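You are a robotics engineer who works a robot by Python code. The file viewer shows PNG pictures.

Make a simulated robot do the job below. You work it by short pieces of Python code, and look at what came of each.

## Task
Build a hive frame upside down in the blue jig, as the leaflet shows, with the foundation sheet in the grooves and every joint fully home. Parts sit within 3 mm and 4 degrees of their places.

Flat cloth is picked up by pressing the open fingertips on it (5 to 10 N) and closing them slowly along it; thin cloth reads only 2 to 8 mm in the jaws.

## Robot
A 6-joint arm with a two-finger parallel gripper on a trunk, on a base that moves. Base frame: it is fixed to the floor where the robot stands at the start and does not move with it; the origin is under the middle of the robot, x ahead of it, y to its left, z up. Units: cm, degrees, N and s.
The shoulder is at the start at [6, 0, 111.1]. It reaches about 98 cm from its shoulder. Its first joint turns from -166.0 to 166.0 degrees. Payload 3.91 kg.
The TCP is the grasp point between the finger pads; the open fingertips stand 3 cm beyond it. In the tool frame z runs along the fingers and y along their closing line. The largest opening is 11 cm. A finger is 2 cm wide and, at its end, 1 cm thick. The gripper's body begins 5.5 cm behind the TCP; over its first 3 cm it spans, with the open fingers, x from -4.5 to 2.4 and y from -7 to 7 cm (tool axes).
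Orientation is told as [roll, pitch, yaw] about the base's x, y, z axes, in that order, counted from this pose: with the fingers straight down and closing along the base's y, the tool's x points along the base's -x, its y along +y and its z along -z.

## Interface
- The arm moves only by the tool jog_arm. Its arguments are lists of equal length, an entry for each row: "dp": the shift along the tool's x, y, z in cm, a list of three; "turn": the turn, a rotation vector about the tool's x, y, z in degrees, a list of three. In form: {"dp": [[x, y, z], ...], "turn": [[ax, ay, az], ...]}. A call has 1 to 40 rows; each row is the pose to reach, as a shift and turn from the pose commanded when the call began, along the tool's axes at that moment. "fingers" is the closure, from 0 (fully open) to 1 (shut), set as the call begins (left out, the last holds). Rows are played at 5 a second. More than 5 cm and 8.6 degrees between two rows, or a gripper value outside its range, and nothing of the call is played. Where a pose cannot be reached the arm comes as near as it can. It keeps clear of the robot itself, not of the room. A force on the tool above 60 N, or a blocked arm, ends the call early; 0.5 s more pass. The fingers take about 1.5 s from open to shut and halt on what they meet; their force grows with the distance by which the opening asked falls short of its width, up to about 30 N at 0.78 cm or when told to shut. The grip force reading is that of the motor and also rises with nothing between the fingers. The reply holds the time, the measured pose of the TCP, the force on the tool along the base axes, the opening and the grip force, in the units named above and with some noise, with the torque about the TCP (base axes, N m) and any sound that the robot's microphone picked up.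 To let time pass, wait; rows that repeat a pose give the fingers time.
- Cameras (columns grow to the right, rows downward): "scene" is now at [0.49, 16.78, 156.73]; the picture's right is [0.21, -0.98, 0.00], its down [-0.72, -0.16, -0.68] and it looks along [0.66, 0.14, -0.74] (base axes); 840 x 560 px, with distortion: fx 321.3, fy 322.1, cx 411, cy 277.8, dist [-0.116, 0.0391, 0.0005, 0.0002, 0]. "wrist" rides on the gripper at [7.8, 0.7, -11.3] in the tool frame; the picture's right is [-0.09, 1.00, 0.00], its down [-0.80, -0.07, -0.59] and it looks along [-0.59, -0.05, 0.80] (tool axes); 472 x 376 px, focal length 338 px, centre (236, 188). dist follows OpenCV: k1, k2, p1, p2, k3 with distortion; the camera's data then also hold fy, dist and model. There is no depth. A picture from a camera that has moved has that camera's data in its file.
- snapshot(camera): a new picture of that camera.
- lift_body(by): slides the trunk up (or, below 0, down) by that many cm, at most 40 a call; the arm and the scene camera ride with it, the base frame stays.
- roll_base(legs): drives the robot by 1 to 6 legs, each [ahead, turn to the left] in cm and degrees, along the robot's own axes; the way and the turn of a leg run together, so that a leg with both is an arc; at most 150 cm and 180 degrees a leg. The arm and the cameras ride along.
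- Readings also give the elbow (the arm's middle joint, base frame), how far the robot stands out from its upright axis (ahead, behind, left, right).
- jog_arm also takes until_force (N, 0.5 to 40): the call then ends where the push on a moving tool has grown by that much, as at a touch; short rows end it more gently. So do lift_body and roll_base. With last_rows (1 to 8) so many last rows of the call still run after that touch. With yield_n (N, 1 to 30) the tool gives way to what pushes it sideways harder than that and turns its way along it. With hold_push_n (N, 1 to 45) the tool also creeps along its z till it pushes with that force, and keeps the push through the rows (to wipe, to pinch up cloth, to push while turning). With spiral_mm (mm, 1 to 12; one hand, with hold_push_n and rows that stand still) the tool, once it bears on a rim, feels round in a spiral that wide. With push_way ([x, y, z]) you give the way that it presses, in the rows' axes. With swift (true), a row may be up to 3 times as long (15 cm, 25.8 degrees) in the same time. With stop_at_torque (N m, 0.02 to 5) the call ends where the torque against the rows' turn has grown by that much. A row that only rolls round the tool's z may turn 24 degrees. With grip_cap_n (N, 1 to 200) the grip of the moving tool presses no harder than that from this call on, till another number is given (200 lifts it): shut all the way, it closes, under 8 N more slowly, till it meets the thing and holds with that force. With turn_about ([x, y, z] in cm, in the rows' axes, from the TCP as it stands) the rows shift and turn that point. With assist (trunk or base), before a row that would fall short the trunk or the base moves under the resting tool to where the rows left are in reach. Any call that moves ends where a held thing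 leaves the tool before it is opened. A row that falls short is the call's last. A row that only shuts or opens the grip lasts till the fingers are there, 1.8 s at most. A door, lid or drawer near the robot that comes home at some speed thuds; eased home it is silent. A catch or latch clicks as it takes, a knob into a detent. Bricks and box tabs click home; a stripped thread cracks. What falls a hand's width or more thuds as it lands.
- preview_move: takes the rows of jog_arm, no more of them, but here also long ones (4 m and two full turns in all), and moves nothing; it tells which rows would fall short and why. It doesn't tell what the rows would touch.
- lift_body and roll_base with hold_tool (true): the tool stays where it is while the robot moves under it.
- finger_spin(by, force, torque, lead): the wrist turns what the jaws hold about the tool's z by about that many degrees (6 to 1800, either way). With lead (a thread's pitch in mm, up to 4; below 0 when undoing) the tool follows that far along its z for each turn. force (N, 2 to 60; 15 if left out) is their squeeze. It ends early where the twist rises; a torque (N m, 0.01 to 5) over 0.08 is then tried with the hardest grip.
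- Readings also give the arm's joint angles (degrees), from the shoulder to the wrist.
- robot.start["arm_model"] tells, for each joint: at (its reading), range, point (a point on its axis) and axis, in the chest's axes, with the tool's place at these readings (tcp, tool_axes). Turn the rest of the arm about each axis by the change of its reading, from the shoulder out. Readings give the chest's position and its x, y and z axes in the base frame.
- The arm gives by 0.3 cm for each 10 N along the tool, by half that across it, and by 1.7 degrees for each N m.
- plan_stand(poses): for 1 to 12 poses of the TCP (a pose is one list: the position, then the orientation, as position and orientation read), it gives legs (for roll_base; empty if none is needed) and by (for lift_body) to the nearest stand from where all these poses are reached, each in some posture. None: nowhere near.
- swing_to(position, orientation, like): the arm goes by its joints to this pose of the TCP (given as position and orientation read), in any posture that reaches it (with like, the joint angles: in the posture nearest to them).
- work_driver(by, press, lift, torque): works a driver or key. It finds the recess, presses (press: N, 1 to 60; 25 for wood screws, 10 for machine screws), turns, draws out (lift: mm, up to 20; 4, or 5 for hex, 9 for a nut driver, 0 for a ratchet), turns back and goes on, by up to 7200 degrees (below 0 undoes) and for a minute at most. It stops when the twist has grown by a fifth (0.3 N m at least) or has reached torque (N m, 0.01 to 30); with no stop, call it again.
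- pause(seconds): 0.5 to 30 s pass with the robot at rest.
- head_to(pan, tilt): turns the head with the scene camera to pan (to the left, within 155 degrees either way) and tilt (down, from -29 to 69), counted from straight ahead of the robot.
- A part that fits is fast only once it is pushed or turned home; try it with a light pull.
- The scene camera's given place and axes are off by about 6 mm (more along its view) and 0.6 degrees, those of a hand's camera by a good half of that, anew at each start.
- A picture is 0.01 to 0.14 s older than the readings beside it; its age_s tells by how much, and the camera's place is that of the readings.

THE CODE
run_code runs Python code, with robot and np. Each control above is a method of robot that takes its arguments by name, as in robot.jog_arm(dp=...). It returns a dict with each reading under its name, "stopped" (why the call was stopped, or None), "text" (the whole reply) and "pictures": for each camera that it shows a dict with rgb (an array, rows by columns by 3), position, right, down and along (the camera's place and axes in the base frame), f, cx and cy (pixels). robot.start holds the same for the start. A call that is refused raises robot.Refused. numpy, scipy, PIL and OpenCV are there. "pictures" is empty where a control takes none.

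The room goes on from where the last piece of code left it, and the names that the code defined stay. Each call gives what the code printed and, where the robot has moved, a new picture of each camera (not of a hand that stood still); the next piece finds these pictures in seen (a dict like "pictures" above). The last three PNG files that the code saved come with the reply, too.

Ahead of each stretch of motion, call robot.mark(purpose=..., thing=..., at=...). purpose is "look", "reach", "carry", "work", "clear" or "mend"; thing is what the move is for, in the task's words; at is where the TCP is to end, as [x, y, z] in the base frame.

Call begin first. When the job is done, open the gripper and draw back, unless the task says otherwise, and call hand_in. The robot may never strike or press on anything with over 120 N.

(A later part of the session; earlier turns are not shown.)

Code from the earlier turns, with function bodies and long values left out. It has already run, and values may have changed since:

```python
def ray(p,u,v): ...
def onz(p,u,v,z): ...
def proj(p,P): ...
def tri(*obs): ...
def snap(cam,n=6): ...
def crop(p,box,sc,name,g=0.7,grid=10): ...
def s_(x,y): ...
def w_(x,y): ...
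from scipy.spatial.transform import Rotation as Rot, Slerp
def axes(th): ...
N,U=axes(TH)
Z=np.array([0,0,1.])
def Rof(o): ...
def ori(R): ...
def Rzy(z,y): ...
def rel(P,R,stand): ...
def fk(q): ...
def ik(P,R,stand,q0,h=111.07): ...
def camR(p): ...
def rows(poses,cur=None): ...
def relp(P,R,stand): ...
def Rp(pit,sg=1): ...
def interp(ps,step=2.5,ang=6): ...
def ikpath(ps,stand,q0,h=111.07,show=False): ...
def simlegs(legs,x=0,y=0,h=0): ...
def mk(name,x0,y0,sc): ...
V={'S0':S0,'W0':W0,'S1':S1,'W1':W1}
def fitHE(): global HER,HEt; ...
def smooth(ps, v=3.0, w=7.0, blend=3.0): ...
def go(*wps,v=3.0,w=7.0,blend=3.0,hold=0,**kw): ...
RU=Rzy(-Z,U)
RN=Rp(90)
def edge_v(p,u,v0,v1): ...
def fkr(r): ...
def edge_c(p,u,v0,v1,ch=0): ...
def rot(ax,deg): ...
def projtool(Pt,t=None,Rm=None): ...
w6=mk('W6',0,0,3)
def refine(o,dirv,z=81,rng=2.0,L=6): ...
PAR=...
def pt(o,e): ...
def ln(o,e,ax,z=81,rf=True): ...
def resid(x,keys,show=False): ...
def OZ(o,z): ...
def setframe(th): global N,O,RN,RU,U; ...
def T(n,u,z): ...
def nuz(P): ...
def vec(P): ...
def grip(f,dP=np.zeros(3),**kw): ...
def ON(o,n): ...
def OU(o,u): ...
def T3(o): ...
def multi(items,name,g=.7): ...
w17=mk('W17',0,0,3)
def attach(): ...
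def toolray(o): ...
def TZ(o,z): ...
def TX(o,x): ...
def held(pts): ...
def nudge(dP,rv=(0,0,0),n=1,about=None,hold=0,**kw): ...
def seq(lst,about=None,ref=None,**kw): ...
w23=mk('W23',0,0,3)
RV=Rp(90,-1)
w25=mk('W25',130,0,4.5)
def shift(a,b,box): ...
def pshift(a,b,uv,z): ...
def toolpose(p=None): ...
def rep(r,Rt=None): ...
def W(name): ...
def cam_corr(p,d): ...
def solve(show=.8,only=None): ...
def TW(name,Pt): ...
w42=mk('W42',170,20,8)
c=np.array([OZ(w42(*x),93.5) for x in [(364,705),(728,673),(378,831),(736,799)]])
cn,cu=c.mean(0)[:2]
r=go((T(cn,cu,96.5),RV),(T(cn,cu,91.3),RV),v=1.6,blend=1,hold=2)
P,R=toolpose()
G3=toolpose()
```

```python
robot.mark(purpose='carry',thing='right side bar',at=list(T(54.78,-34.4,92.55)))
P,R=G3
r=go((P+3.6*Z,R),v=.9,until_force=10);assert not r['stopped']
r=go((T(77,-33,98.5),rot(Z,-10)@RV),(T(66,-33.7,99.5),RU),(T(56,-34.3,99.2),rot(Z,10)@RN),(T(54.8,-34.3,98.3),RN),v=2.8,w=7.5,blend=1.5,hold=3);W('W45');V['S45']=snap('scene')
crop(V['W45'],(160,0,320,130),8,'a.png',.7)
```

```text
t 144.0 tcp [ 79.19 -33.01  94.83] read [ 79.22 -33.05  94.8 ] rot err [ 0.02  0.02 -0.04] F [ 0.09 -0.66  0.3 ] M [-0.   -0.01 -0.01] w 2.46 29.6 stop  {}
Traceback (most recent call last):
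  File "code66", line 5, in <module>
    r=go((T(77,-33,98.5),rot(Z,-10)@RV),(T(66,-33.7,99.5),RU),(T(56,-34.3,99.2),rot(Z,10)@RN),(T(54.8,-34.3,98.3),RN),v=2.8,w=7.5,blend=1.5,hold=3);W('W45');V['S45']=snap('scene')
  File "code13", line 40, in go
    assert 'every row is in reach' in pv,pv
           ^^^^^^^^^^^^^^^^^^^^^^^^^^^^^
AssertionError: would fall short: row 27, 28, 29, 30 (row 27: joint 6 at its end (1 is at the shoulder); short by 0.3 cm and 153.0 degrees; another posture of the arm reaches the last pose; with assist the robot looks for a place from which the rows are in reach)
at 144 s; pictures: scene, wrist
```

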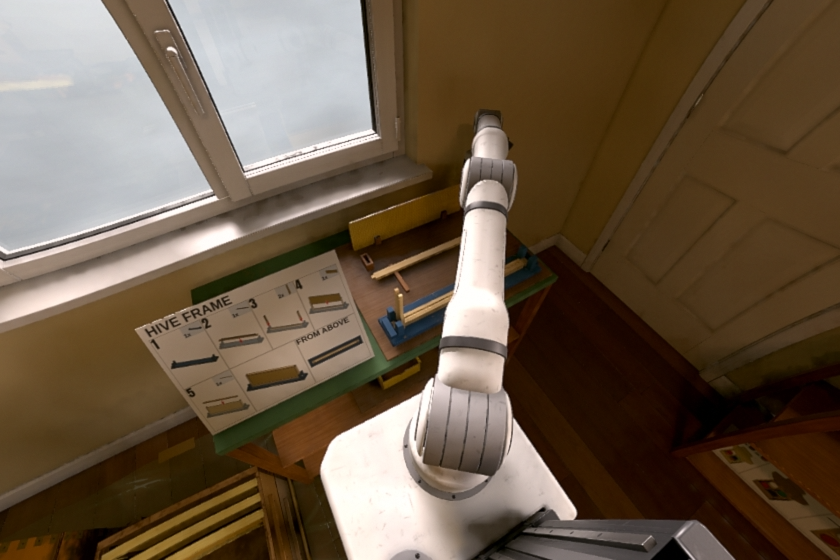

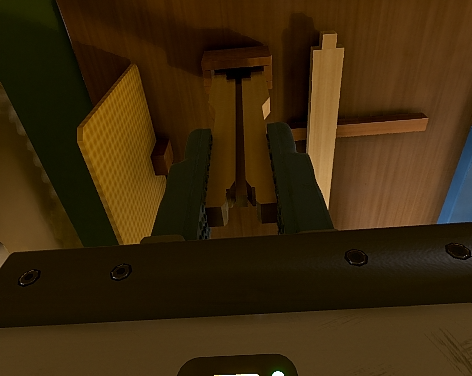

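```python
def rows(poses,cur):
    P0,Rc=cur;tu=[];prev=np.zeros(3)
    for P,R in poses:
        v=Rot.from_matrix(Rc.T@R).as_rotvec(degrees=True);a=np.linalg.norm(v)
        if a>90:
            v2=v*(a-360)/a
            if np.linalg.norm(v2-prev)<np.linalg.norm(v-prev): v=v2
        tu.append(list(map(float,v)));prev=v
    return [list(map(float,Rc.T@(P-P0))) for P,R in poses],tu
r=go((T(77,-33,98.5),rot(Z,-10)@RV),(T(66,-33.7,99.5),RU),(T(56,-34.3,99.2),rot(Z,10)@RN),(T(54.8,-34.3,98.3),rot(Z,.3)@RN),v=2.8,w=7.5,blend=1.5,hold=3);W('W45');V['S45']=snap('scene')
crop(V['W45'],(160,0,320,130),8,'a.png',.7)
```

```text
t 150.1 tcp [ 54.71 -34.09  98.23] read [ 54.71 -34.09  98.28] rot err [ 0.22 -0.18  0.01] F [-0.38  0.45 -0.5 ] M [-0.   -0.01 -0.04] w 2.46 30.7 stop  {'mean force': [-0.23, 0.03, -0.06]}
at 150 s; pictures: scene, wrist, a.png
```

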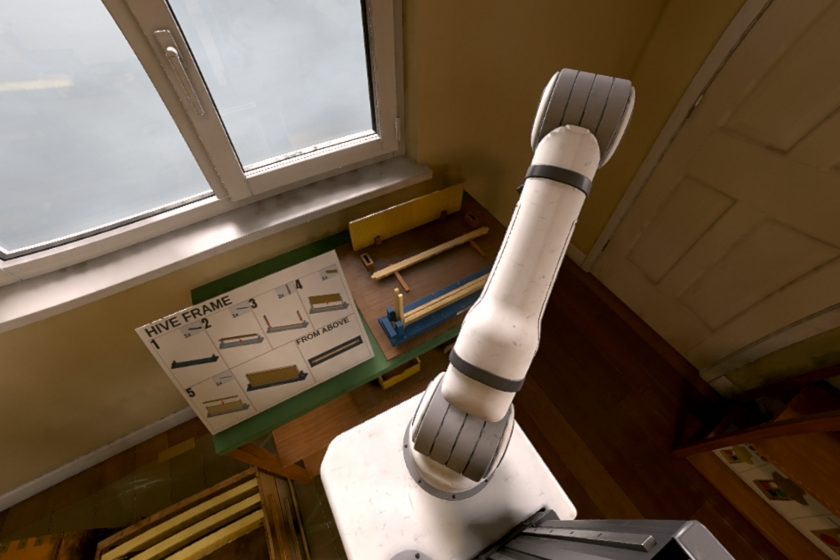

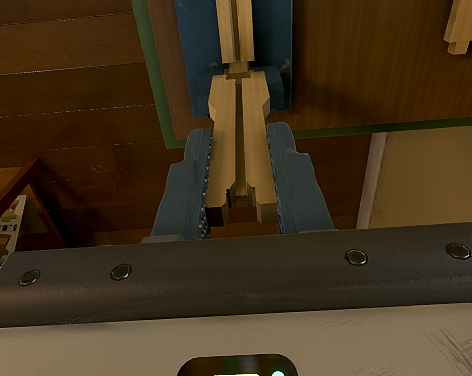

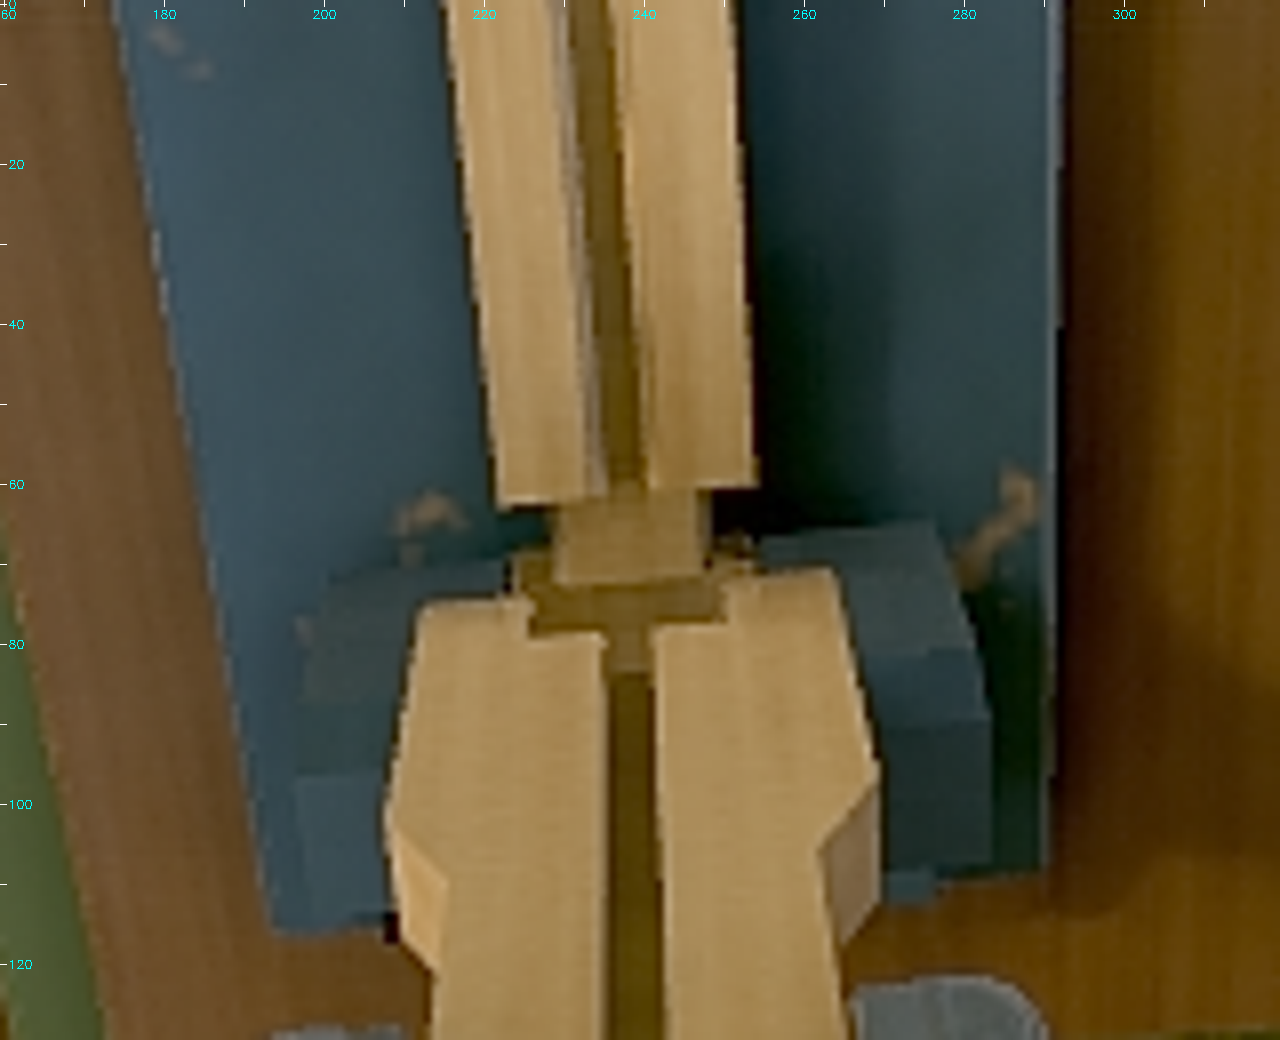

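```python
w45=mk('W45',160,0,8)
b=[TZ(w45(*x),12.15) for x in [(420,605),(835,567)]];f=TW('W45',b);print(b,f.tolist())
sh=np.array([OZ(w45(*x),82.1) for x in [(497,509),(757,486)]]);print('shoulder',sh.tolist())
pb=np.array([OZ(w45(*x),80.4) for x in [(333,575),(932,521)]]);ptp=np.array([OZ(w45(*x),85.33) for x in [(295,778),(992,714)]]);print(pb.tolist(),ptp.tolist())
dn=(sh[:,0].mean()+ptp[:,0].mean())/2-f[:,0].mean();du=sh[:,1].mean()-.03-f[:,1].mean();print(dn,du)
assert abs(dn)<.4 and abs(du)<.6
r=seq([(dn/2,du/2,-.05)]+[(dn,du,-z) for z in [.2]+list(np.arange(.6,3.5,.4))+[3.5]*2],until_force=6);W('W46')
crop(V['W46'],(160,0,320,130),8,'a.png',.7)
```

```text
[array([ 0.474, -1.777, 12.15 ]), array([ 0.474,  1.805, 12.15 ])] [[52.97, -33.58, 86.07], [56.55, -33.56, 86.08]]
shoulder [[53.48, -33.94, 82.1], [56.05, -33.94, 82.1]]
[[51.56, -34.95, 80.4], [57.93, -34.94, 80.4]] [[51.54, -35.29, 85.33], [57.98, -35.24, 85.33]]
0.0025000000000048317 -0.3999999999999986
t 152.7 tcp [ 54.62 -34.5   94.66] read [ 54.61 -34.52  94.68] rot err [ 0.2  -0.21  0.3 ] F [ 0.51 -0.07  0.3 ] M [0.03 0.02 0.03] w 2.46 29.9 stop  {}
at 153 s; pictures: scene, wrist, a.png
```

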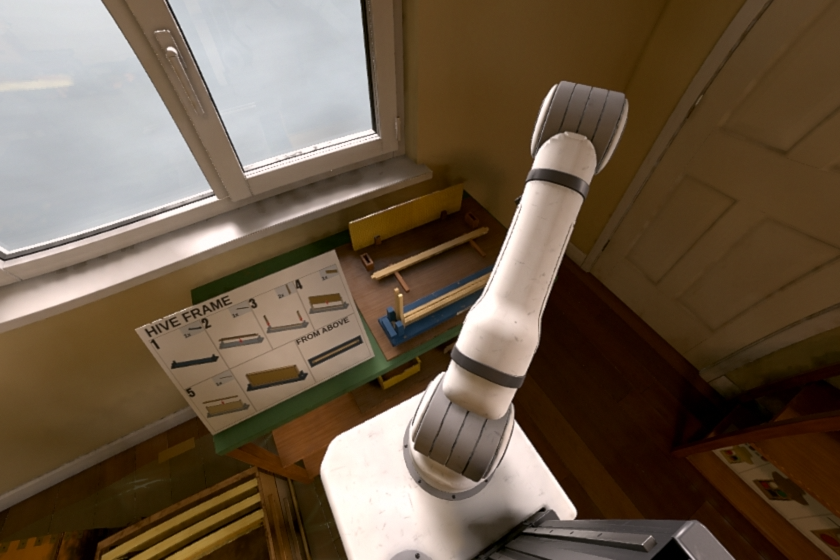

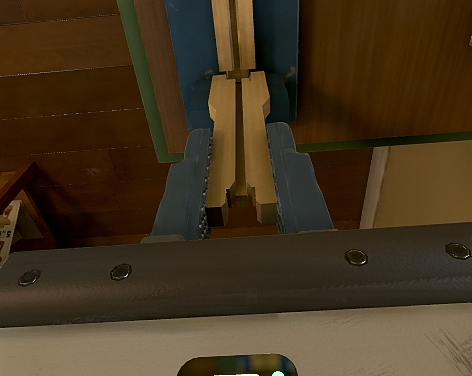

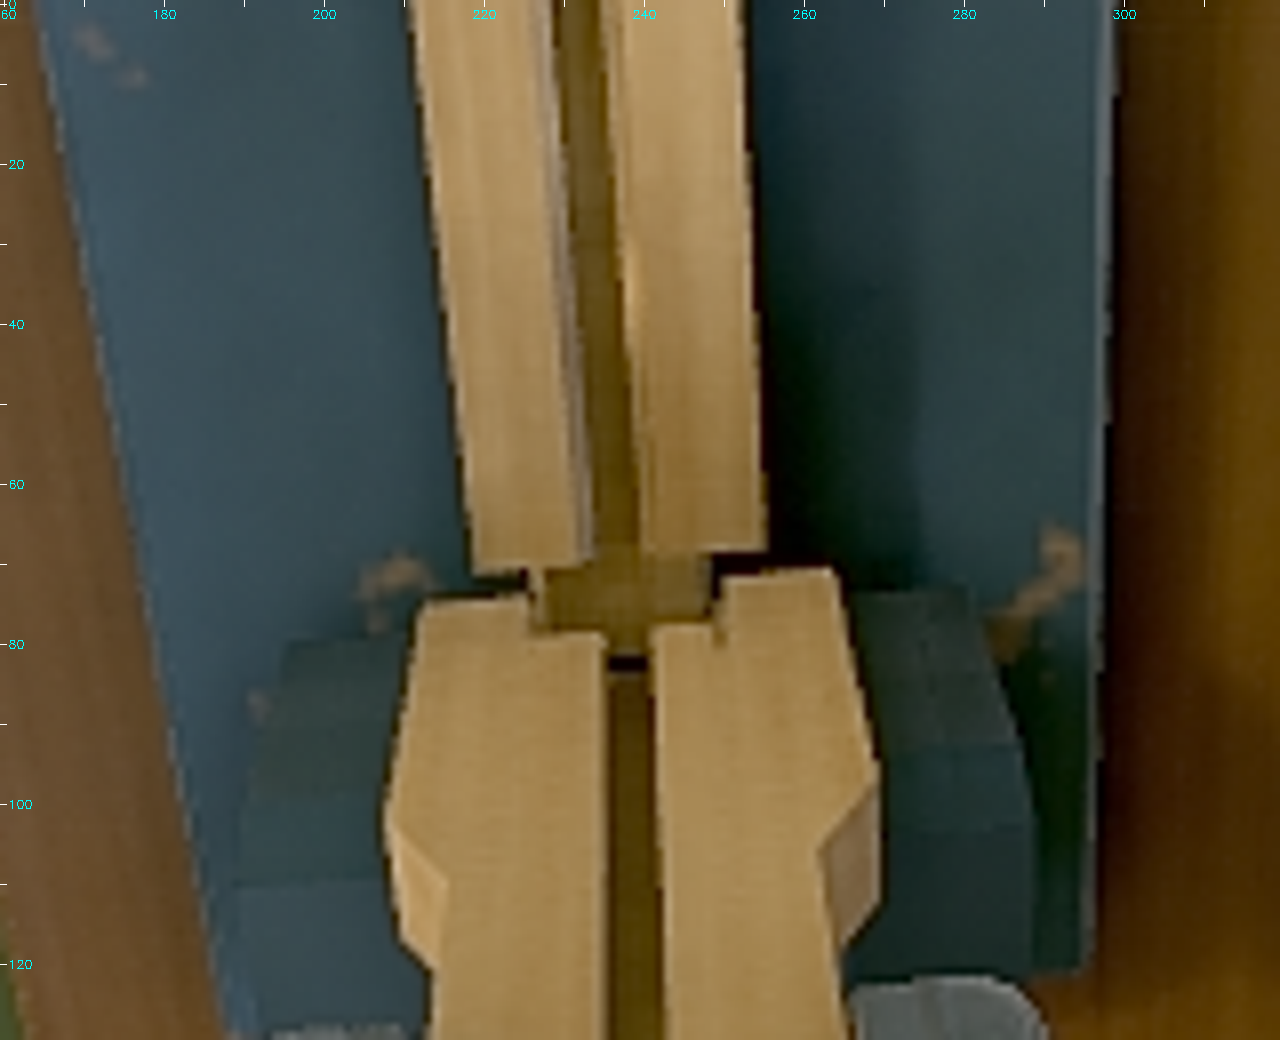

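```python
w46=mk('W46',160,0,8)
f=TW('W46',b);sh=np.array([OZ(w46(*x),82.1) for x in [(473,575),(767,549)]]);print(f.tolist(),sh.tolist())
dn=sh[:,0].mean()-f[:,0].mean();du=min(0,sh[:,1].mean()-.07-f[:,1].mean());print(dn,du)
r=seq([(dn,du,-z,0,0,-.15) for z in list(np.arange(.1,2.7,.2))],until_force=8);W('W47')
print('fork',TW('W47',b).tolist())
crop(V['W47'],(180,40,310,130),8,'a.png',.7)
```

```text
[[52.89, -34.0, 82.5], [56.47, -33.98, 82.52]] [[53.34, -33.9, 82.1], [55.91, -33.9, 82.1]]
-0.054999999999999716 0
t 156.1 tcp [ 54.78 -34.51  92.65] read [ 54.77 -34.52  92.73] rot err [-0.16  0.17 -0.25] F [-0.06 -0.19  1.4 ] M [-0.03  0.    0.01] w 2.46 30.6 stop stopped in row 13: the force on the tool changed by as much as was asked; the commanded po {}
fork [[52.97, -34.07, 80.5], [56.55, -34.08, 80.49]]
at 156 s; pictures: scene, wrist, a.png
```

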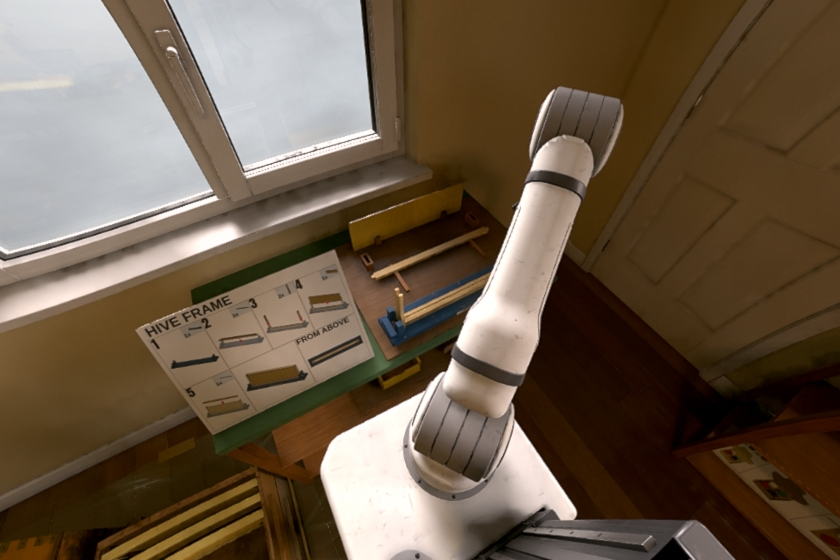

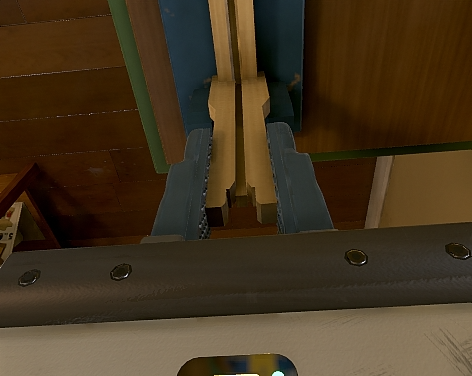

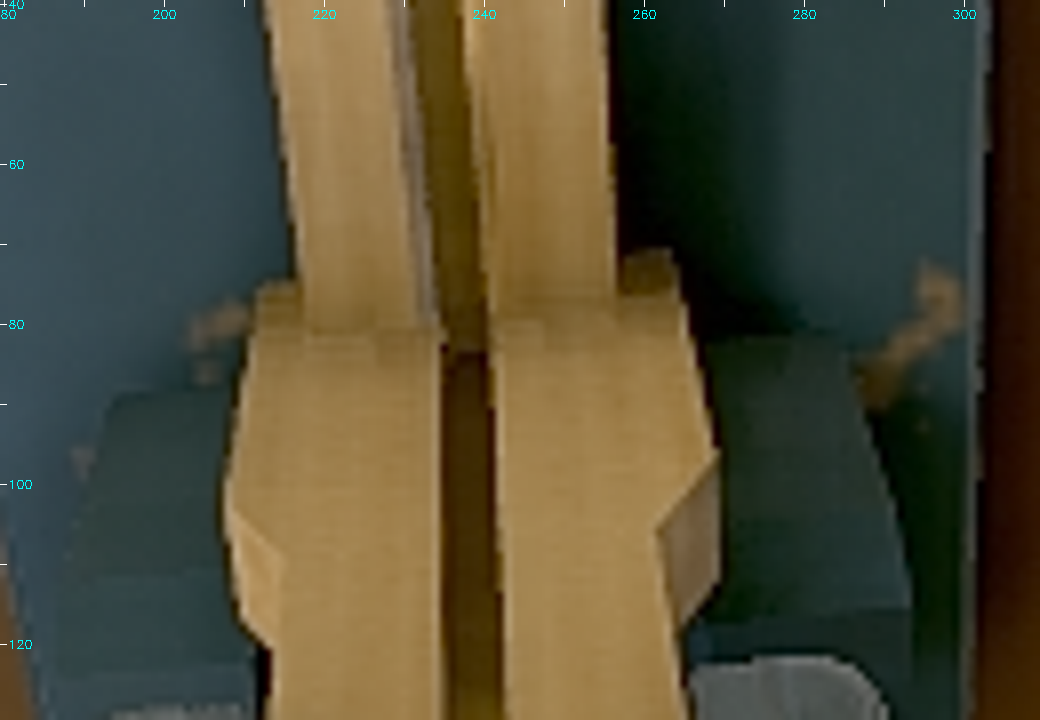

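```python
robot.mark(purpose='work',thing='right side bar',at=list(T(54.78,-34.5,92.55)))
r=seq([(0,0,-z) for z in (.2,.4,.55,.55,.55,.55)]);W('W48')
robot.mark(purpose='clear',thing='right side bar',at=list(T(54.78,-34.5,100)))
r=seq([(0,0,.3),(0,0,.5)])
grip(1-3.8/11);W('W49')
r=go((T(54.78,-34.45,100),RN),v=2.2,hold=2);W('W50')
multi([('W49',(180,30,300,250),4.5),('W50',(180,30,300,140),7)],'a.png',.7)
```

```text
t 157.3 tcp [ 54.61 -34.42  92.63] read [ 54.63 -34.41  92.74] rot err [ 0.08 -0.16 -0.12] F [ 0.1   1.23 10.6 ] M [ 0.15 -0.04  0.01] w 2.46 29.9 stop  {'mean force': [0.69, 0.87, 11.33]}
t 157.9 tcp [ 54.61 -34.41  92.64] read [ 54.64 -34.39  92.75] rot err [-0.01 -0.08 -0.11] F [ 0.98 -0.23  2.3 ] M [ 0.07 -0.04  0.01] w 2.46 30.3 stop  {}
t 158.7 tcp [ 54.61 -34.54  92.57] read [ 54.56 -34.52  92.57] rot err None F [-1.1   0.48 -1.  ] M [0.   0.   0.01] w 3.73 0.0 stop  {'mean force': [0.03, -0.03, 1.36]}
t 160.4 tcp [ 54.82 -34.41  99.91] read [ 54.76 -34.44  99.96] rot err [ 0.09 -0.27 -0.21] F [-0.12  0.25 -0.4 ] M [-0.02  0.03 -0.01] w 3.73 0.1 stop  {'mean force': [0.11, -0.03, 0.01]}
at 160 s; pictures: scene, wrist, a.png
```

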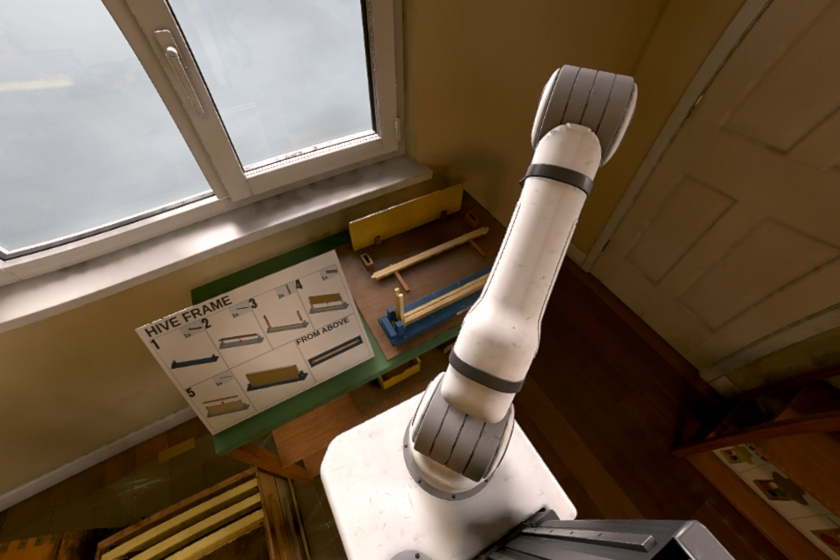

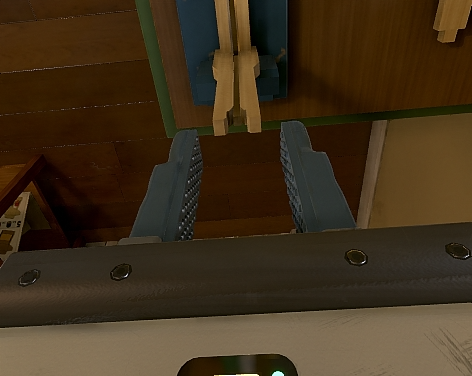

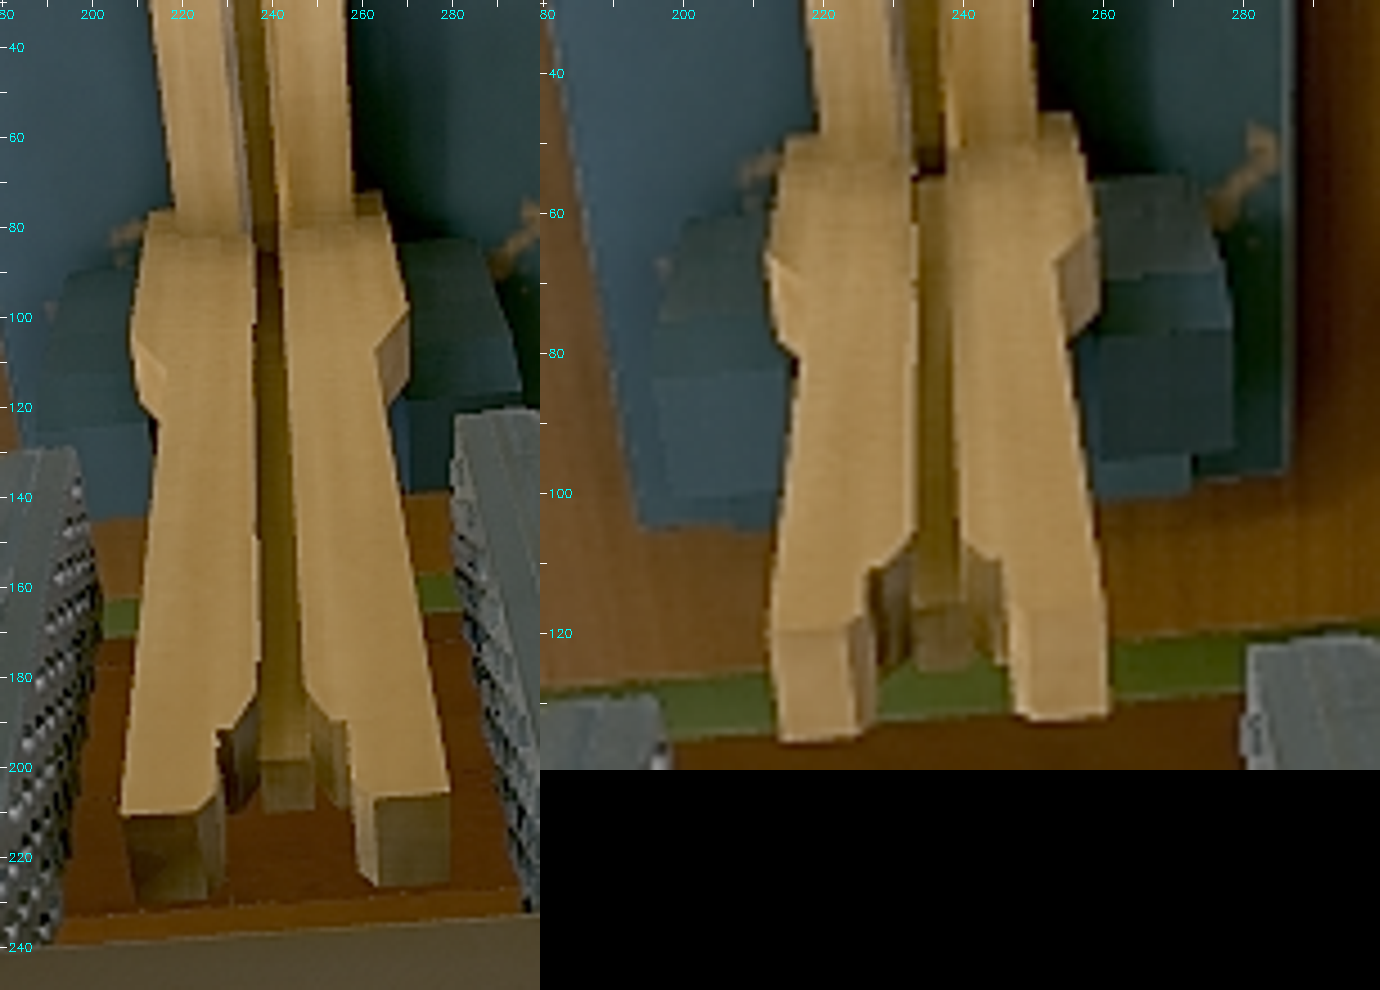

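```python
w49=mk('W49',180,30,4.5);w50=mk('W50',180-540/7,30,7);w37=mk('W37',180,40,4.5);w38=mk('W38',60,40,4.5)
print('R top',[OZ(w50(*x),95).tolist() for x in [(772,632),(1105,602),(778,744),(1109,716)]],[OZ(w49(*x),95).tolist() for x in [(122,816),(449,789),(450,884)]])
print('R groove floor',T3([w49(286,759),w50(940,606)]),'back',T3([w49(289,810),w50(943,669)]),'notch floor',T3([w49(218,731),w50(868,569)]),T3([w49(347,722),w50(1000,559)]),'top',T3([w49(122,816),w50(772,632)]))
print('R foot',[OZ(w50(*x),80.4).tolist() for x in [(785,137),(1073,112)]],[OZ(w49(*x),80.4).tolist() for x in [(148,214),(378,192)]])
print('L top',[OZ(w37(*x),95).tolist() for x in [(103,818),(440,795)]],'floor',T3([w37(271,757),w38(807,381)]),OZ(w37(271,757),94),OZ(w38(807,381),94),'R floor',OZ(w49(286,759),94),OZ(w50(940,606),94))
multi([('W26',(20,70,160,220),4.5),('W43',(20,60,160,210),4.5)],'a.png',.7)
multi([('W26',(305,60,375,120),8),('W43',(305,30,375,90),8)],'b.png',.8)
multi([('W41',(205,100,275,145),9),('W42',(95,35,165,120),8)],'c.png',.8)
```

```text
R top [[53.5, -33.93, 95.0], [55.96, -33.93, 95.0], [53.42, -34.85, 95.0], [55.95, -34.86, 95.0]] [[53.45, -34.03, 95.0], [55.93, -34.0, 95.0], [55.92, -34.97, 95.0]]
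R groove floor (array([ 54.72, -34.18,  94.27]), [0.01, 0.01]) back (array([ 54.7 , -34.7 ,  94.28]), [0.01, 0.01]) notch floor (array([ 54.21, -33.78,  94.35]), [0.01, 0.01]) (array([ 55.21, -33.82,  94.31]), [0.0, 0.0]) top (array([ 53.52, -33.8 ,  95.28]), [0.01, 0.01])
R foot [[52.93, -34.01, 80.4], [56.51, -34.05, 80.4]] [[52.86, -34.17, 80.4], [56.41, -34.16, 80.4]]
L top [[56.05, 7.81, 95.0], [53.61, 7.81, 95.0]] floor (array([54.82,  8.06, 94.13]), [0.02, 0.02]) [54.85  8.17 94.  ] [54.8   8.13 94.  ] R floor [ 54.7  -34.38  94.  ] [ 54.72 -34.3   94.  ]
at 160 s; pictures: a.png, b.png, c.png
```

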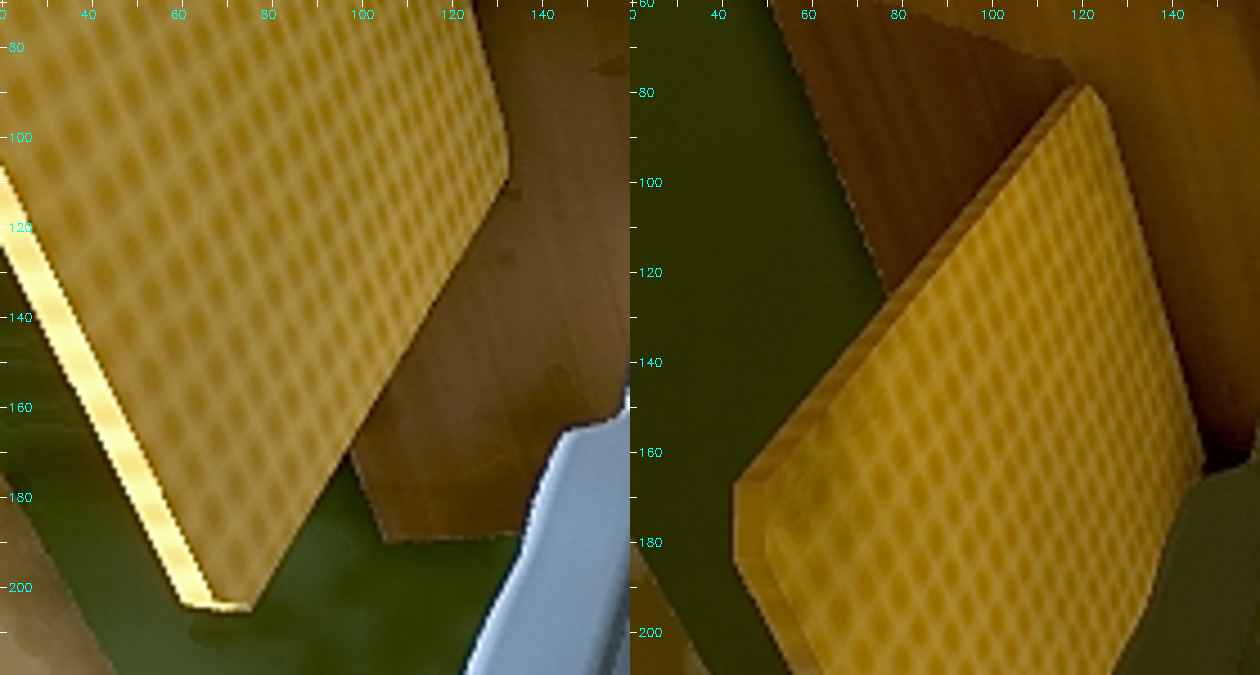

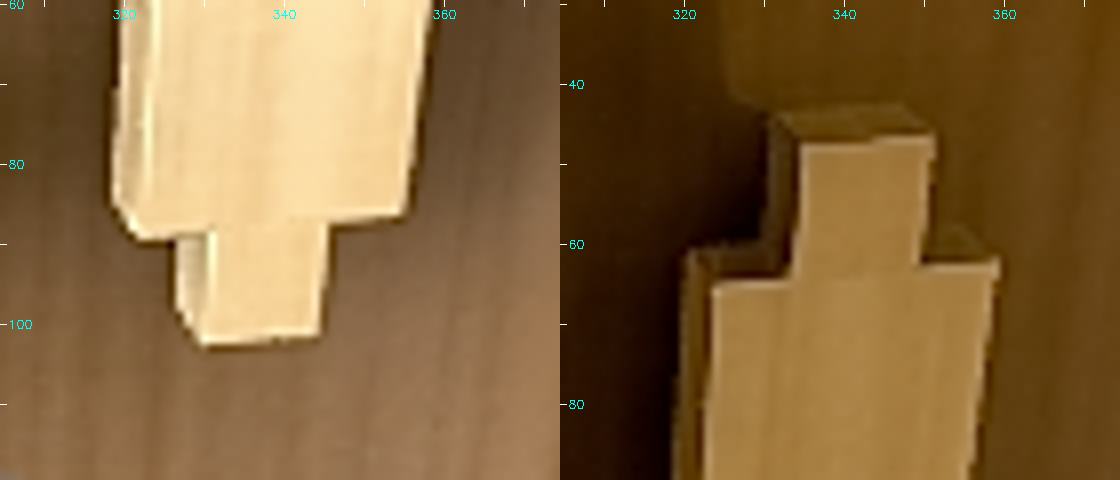

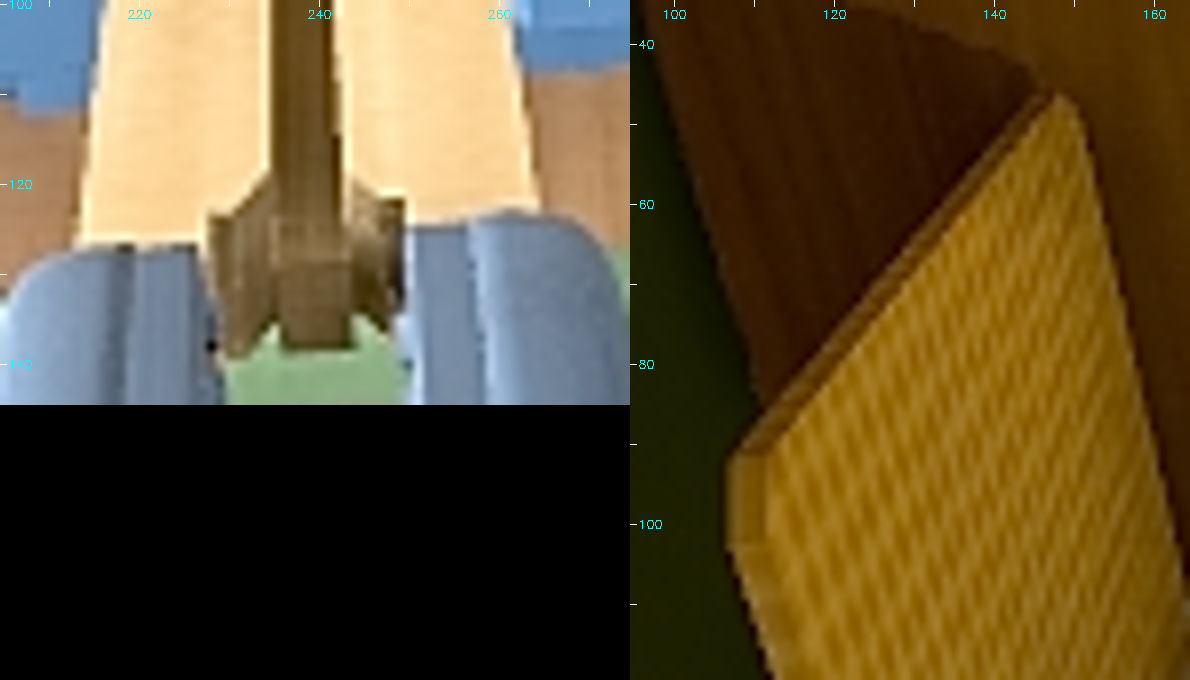

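```python
w26=mk('W26',20,70,4.5);w43=mk('W43',-120,60,4.5);x26=mk('W26',305,60,8);x43=mk('W43',235,30,8);y41=mk('W41',205,100,9);y42=mk('W42',95-630/8,35,8)
print('sheet L',OZ(w26(510,175),79.42),OZ(w26(251,611),90.5),OZ(w26(212,603),91),'|',OZ(w25(157,345),79.42),OZ(w25(37,575),90.5))
print('sheet R',OZ(w43(1089,84),79.42),OZ(w43(765,483),90.5),OZ(w43(768,560),91),'|',OZ(y42(1060,91),79.42),OZ(y42(767,455),90.5),OZ(y42(769,547),91))
print('bot L',OZ(x26(152,238),80.95),OZ(x26(407,214),80.95),OZ(x26(202,347),80.95),OZ(x26(320,337),80.95))
print('bot R',OZ(x43(712,286),80.95),OZ(x43(1000,260),80.95),OZ(x43(803,146),80.95),OZ(x43(936,135),80.95))
print('L floor',OZ(y41(313,262),94),OZ(y41(315,351),94))
```

```text
sheet L [87.1   8.25 79.42] [87.1   8.25 90.5 ] [87.1   7.73 91.  ] | [87.29  8.53 79.42] [87.16  8.31 90.5 ]
sheet R [ 86.94 -33.93  79.42] [ 86.92 -33.95  90.5 ] [ 86.89 -33.43  91.  ] | [ 87.07 -33.93  79.42] [ 87.05 -33.93  90.5 ] [ 87.06 -33.38  91.  ]
bot L [73.74  7.44 80.95] [71.67  7.43 80.95] [73.25  8.43 80.95] [72.27  8.43 80.95]
bot R [ 73.7  -34.05  80.95] [ 71.5  -34.05  80.95] [ 73.08 -35.04  80.95] [ 72.09 -35.03  80.95]
L floor [54.78  8.14 94.  ] [54.82  8.69 94.  ]
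at 160 s; pictures: none, as the robot has not moved
```

```python
robot.mark(purpose='reach',thing='foundation sheet',at=list(T(87.2,-12.83,90.4)))
Rs=rot(Z,-.2)@RN
r=go((T(60,-31,101),RN),(T(87.2,-12.83,99),Rs),(T(87.2,-12.83,95.5),Rs),v=3.2,blend=2,hold=1,fingers=1-3/11);W('W51')
r=go((T(87.2,-12.83,90.4),Rs),v=1.6,hold=2);W('W52')
P,R=toolpose();assert np.abs(nuz(P)-[87.2,-12.83,90.4]).max()<.3
grip(1);W('W53');G4=toolpose()
```

```text
t 164.0 tcp [ 87.16 -12.86  95.42] read [ 87.18 -12.82  95.55] rot err [-0.23  0.27  0.15] F [ 0.19 -0.38  0.  ] M [-0.02 -0.02  0.03] w 3.06 0.1 stop  {}
t 165.9 tcp [ 87.19 -12.62  90.5 ] read [ 87.13 -12.63  90.5 ] rot err [0.28 0.08 0.1 ] F [0.35 0.73 0.  ] M [ 0.01  0.04 -0.02] w 3.06 0.1 stop  {'mean force': [0.24, 0.11, -0.13]}
t 166.7 tcp [ 87.32 -12.57  90.36] read [ 87.4  -12.56  90.4 ] rot err None F [ 0.61  0.85 -0.6 ] M [-0.05 -0.05  0.  ] w 0.26 30.5 stop  {'mean force': [0.13, 0.19, 0.05]}
at 167 s; pictures: scene, wrist
```

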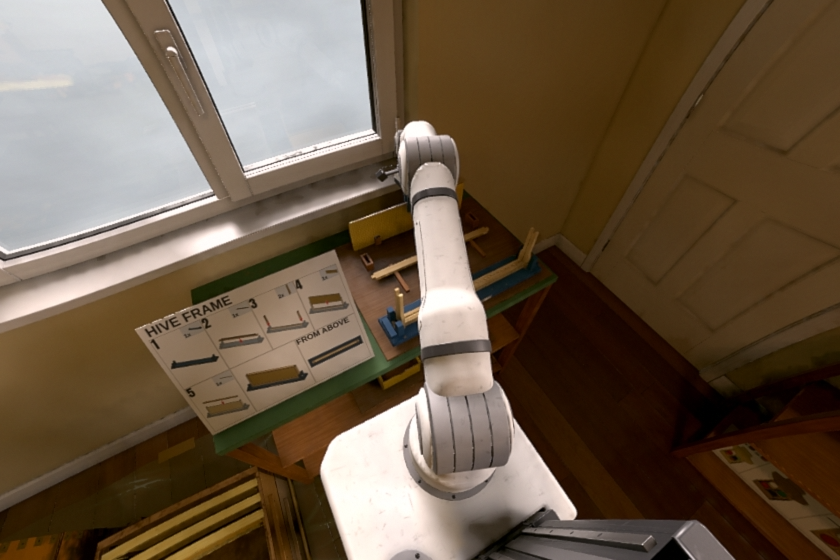

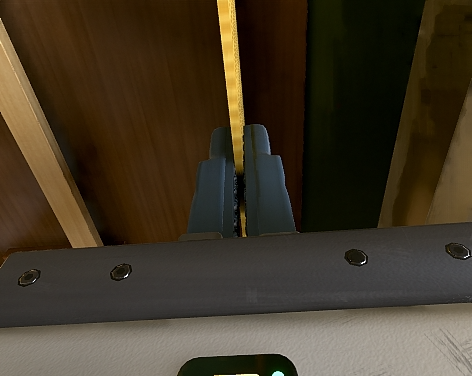

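```python
def intool(pose,pts): P,R=pose;return (np.array([T(*x) for x in pts])-P)@R
SC=np.mean([intool(toolpose(V[k]),[(87.25,8.28,78.92),(87.25,-33.94,78.92)]) for k in ('W52','W53')],0);print(SC)
robot.mark(purpose='carry',thing='foundation sheet',at=list(T(54.77,-12.87,92.9)))
P,R=G4
r=go((P+4*Z,R),v=.8,until_force=10);assert not r['stopped']
Rs=rot(Z,-.3)@rot(N,.2)@RN
r=go((T(85,-12.7,102),Rs),(T(72,-12.8,109),Rs),(T(57,-12.87,109),Rs),(T(54.85,-12.87,107.7),Rs),v=2.8,blend=2,hold=4);W('W54');V['S54']=snap('scene',10)
crop(V['W54'],(130,0,360,250),4,'a.png',.8);multi([('S54',(370,245,440,345),9),('S54',(500,190,560,290),9)],'b.png',.7)
```

```text
[[ 20.81767632  -0.02974043  11.61476896]
 [-21.40171367   0.05184555  11.40306936]]
t 168.8 tcp [ 87.26 -12.65  94.22] read [ 87.35 -12.66  94.28] rot err [ 0.03  0.06 -0.06] F [ 0.54  0.03 -0.5 ] M [-0.01  0.01  0.  ] w 0.27 30.0 stop  {}
t 173.1 tcp [ 54.69 -12.68 107.85] read [ 54.65 -12.67 107.86] rot err [-0.31  0.09  0.21] F [ 0.51 -0.07 -1.9 ] M [0.01 0.01 0.02] w 0.27 29.4 stop  {'mean force': [0.32, 0.07, -1.03]}
at 173 s; pictures: scene, wrist, a.png, b.png
```

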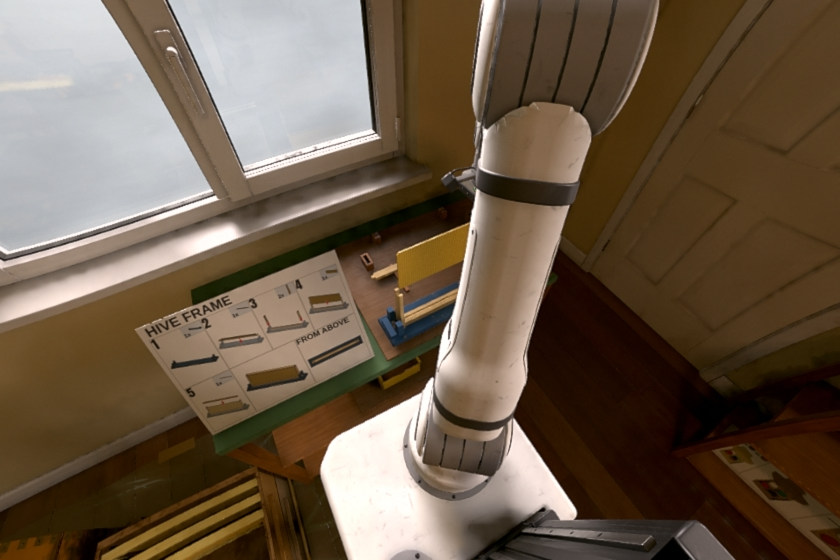

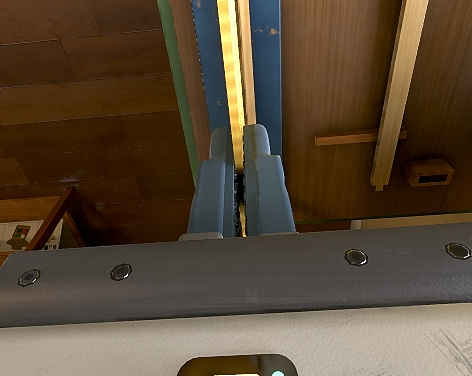

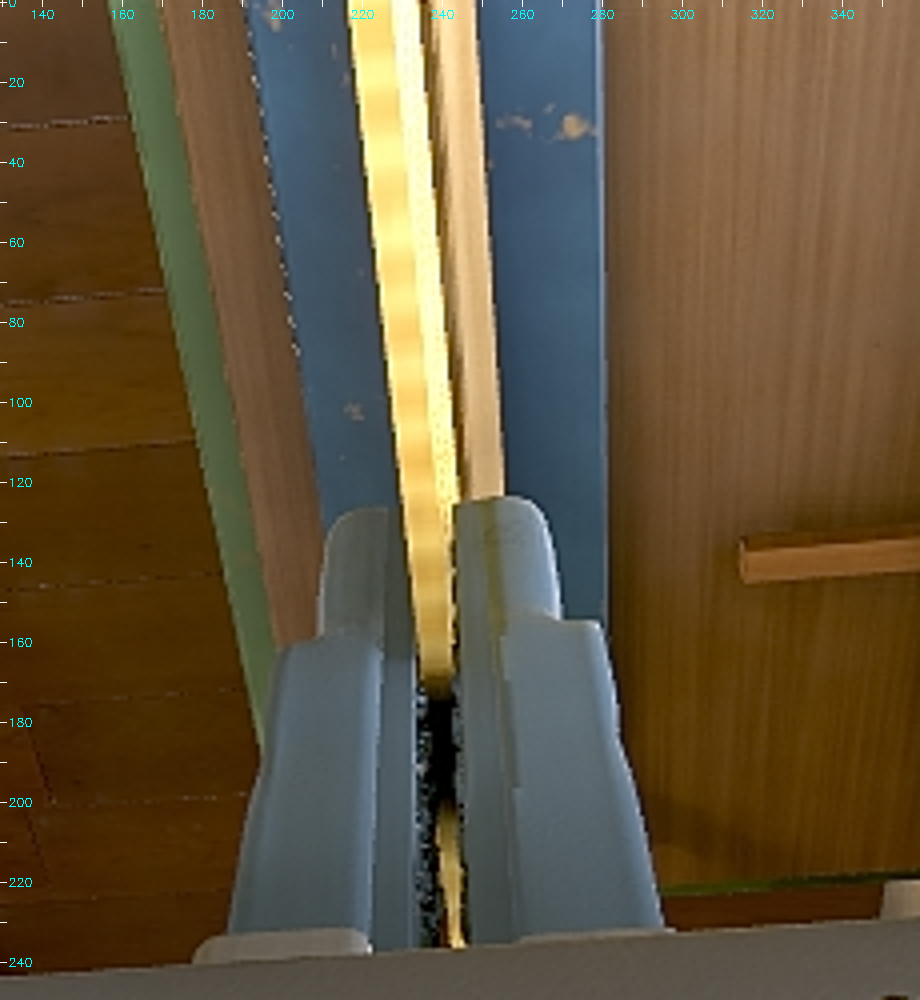

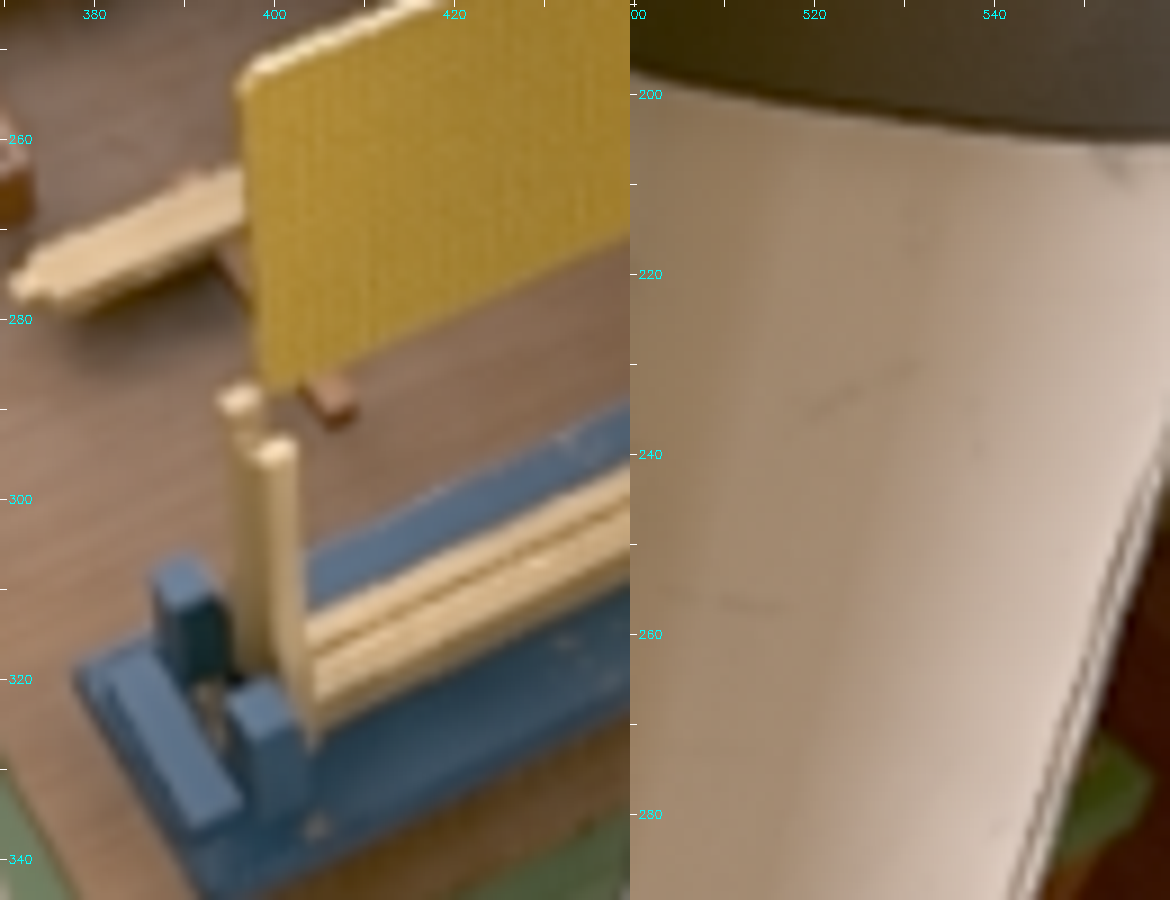

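```python
w54=mk('W54',130,0,4)
eb=np.array([TZ(refine(w54(*x),(.08,1),None,1.5),11.5) for x in [(422,30),(431,150),(441,280),(453,430)]]);print('bottom + side',eb.tolist())
et=np.array([TZ(refine(w54(*x),(.11,1),None,1.5),-.55) for x in [(350,30),(364,150),(378,280),(396,430)]]);print('top - side',et.tolist())
def jigline(k,rowsv=(10,60,110)):
    out=[]
    for v in rowsv:
        e=[]
        for n in (50.3,59.25):
            q=proj(cam_corr(V[k],PAR),[T(n,u,80.3) for u in np.linspace(-33,7,41)]);q=q[np.argsort(q[:,1])];q=q[(q[:,1]>-150)&(q[:,1]<300)]
            e.append(OZ(refine((k,np.interp(v,q[:,1],q[:,0]),v),U,80.3,3),80.3))
        out.append(np.r_[np.mean(e,0)[:2],e[1][0]-e[0][0]].round(2).tolist())
    return out
print(jigline('W54'),jigline('W23'))
print('chip',OZ(w54(573,126),80.4),OZ(w23(910,277),80.4),OZ(w17(252,137),80.4),OZ(w6(458,60),80.4))
print(held(SC).tolist())
```

```text
bottom + side [[4.597, 0.173, 11.5], [2.909, 0.172, 11.5], [0.882, 0.173, 11.5], [-1.762, 0.173, 11.5]]
top - side [[6.37, -0.144, -0.55], [5.575, -0.147, -0.55], [4.622, -0.146, -0.55], [3.377, -0.146, -0.55]]
[[54.71, -10.72, 8.72], [54.72, -15.74, 9.01], [54.75, -21.7, 8.98]] [[54.73, -8.18, 8.88], [54.78, -10.82, 8.98], [54.78, -13.94, 8.99]]
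chip [ 58.42 -13.05  80.4 ] [ 58.49 -13.03  80.4 ] [ 58.43 -13.05  80.4 ] [ 58.45 -13.16  80.4 ]
[[54.68, 8.11, 96.19], [54.69, -34.11, 96.49]]
at 173 s; pictures: none, as the robot has not moved
```

```python
SC[:,1]=.02
r=seq([(.04,-.18,-z,.38,0,0) for z in (.2,.5,.8,1.05,1.05,1.05)],until_force=3);W('W55');print(held(SC).tolist(),jigline('W55'))
def chip(k):
    q=proj(cam_corr(V[k],PAR),T(58.45,-13.05,80.4))[0];u,v=np.round(q).astype(int);a=V[k]['flt'][max(v-5,0):v+6,u-5:u+5];wt=np.clip(a[...,0]-a[...,2]-np.median(a[...,0]-a[...,2])-15,0,None)
    yy,xx=np.mgrid[max(v-5,0):v+6,u-5:u+5];return OZ((k,(xx*wt).sum()/wt.sum(),(yy*wt).sum()/wt.sum()),80.4)
print(chip('W54'),chip('W55'))
```

```text
t 174.5 tcp [ 54.81 -12.95 106.79] read [ 54.96 -12.9  106.81] rot err [ 0.38 -0.09 -0.14] F [ 0.35 -0.22 -0.4 ] M [-0.01 -0.02  0.  ] w 0.27 29.8 stop  {'mean force': [-0.13, 0.22, -1.55]}
[[54.9, 7.95, 95.32], [54.79, -34.27, 95.25]] [[54.68, -10.59, 9.01], [54.69, -15.46, 9.0], [54.7, -21.23, 9.01]]
[ 58.43 -13.08  80.4 ] [ 58.4  -13.08  80.4 ]
at 175 s; pictures: scene, wrist
```

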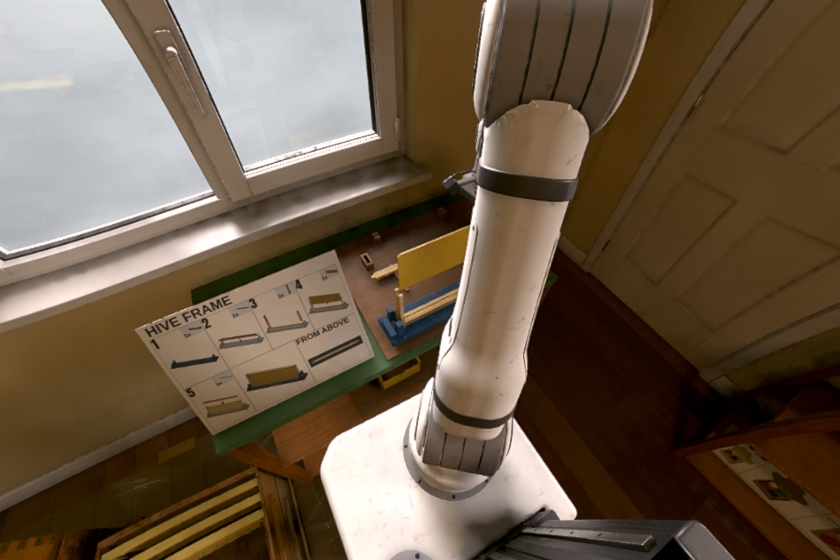

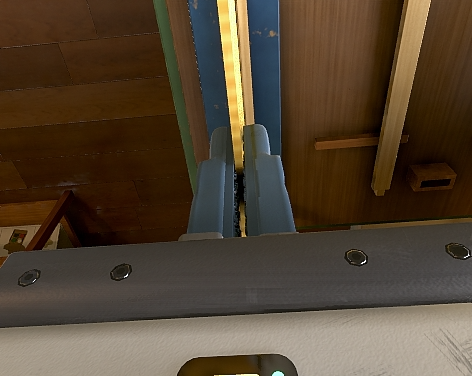

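```python
r=seq([(-.12,.03,-z) for z in np.arange(.15,3.3,.2)],until_force=3.5);W('W56');V['S56']=snap('scene',10);print(held(SC).tolist(),jigline('W56'),chip('W56'))
multi([('S56',(370,245,440,345),9)],'b.png',.7)
```

```text
t 178.4 tcp [ 54.62 -13.02 103.55] read [ 54.6  -12.94 103.58] rot err [ 0.4  -0.08 -0.14] F [-0.25  0.51 -0.5 ] M [0.05 0.02 0.  ] w 0.27 30.0 stop  {}
[[54.71, 7.88, 92.08], [54.61, -34.34, 91.99]] [[54.62, -10.2, 8.75], [54.62, -14.66, 9.05], [54.62, -19.93, 9.03]] [ 58.35 -13.13  80.4 ]
at 178 s; pictures: scene, wrist, b.png
```

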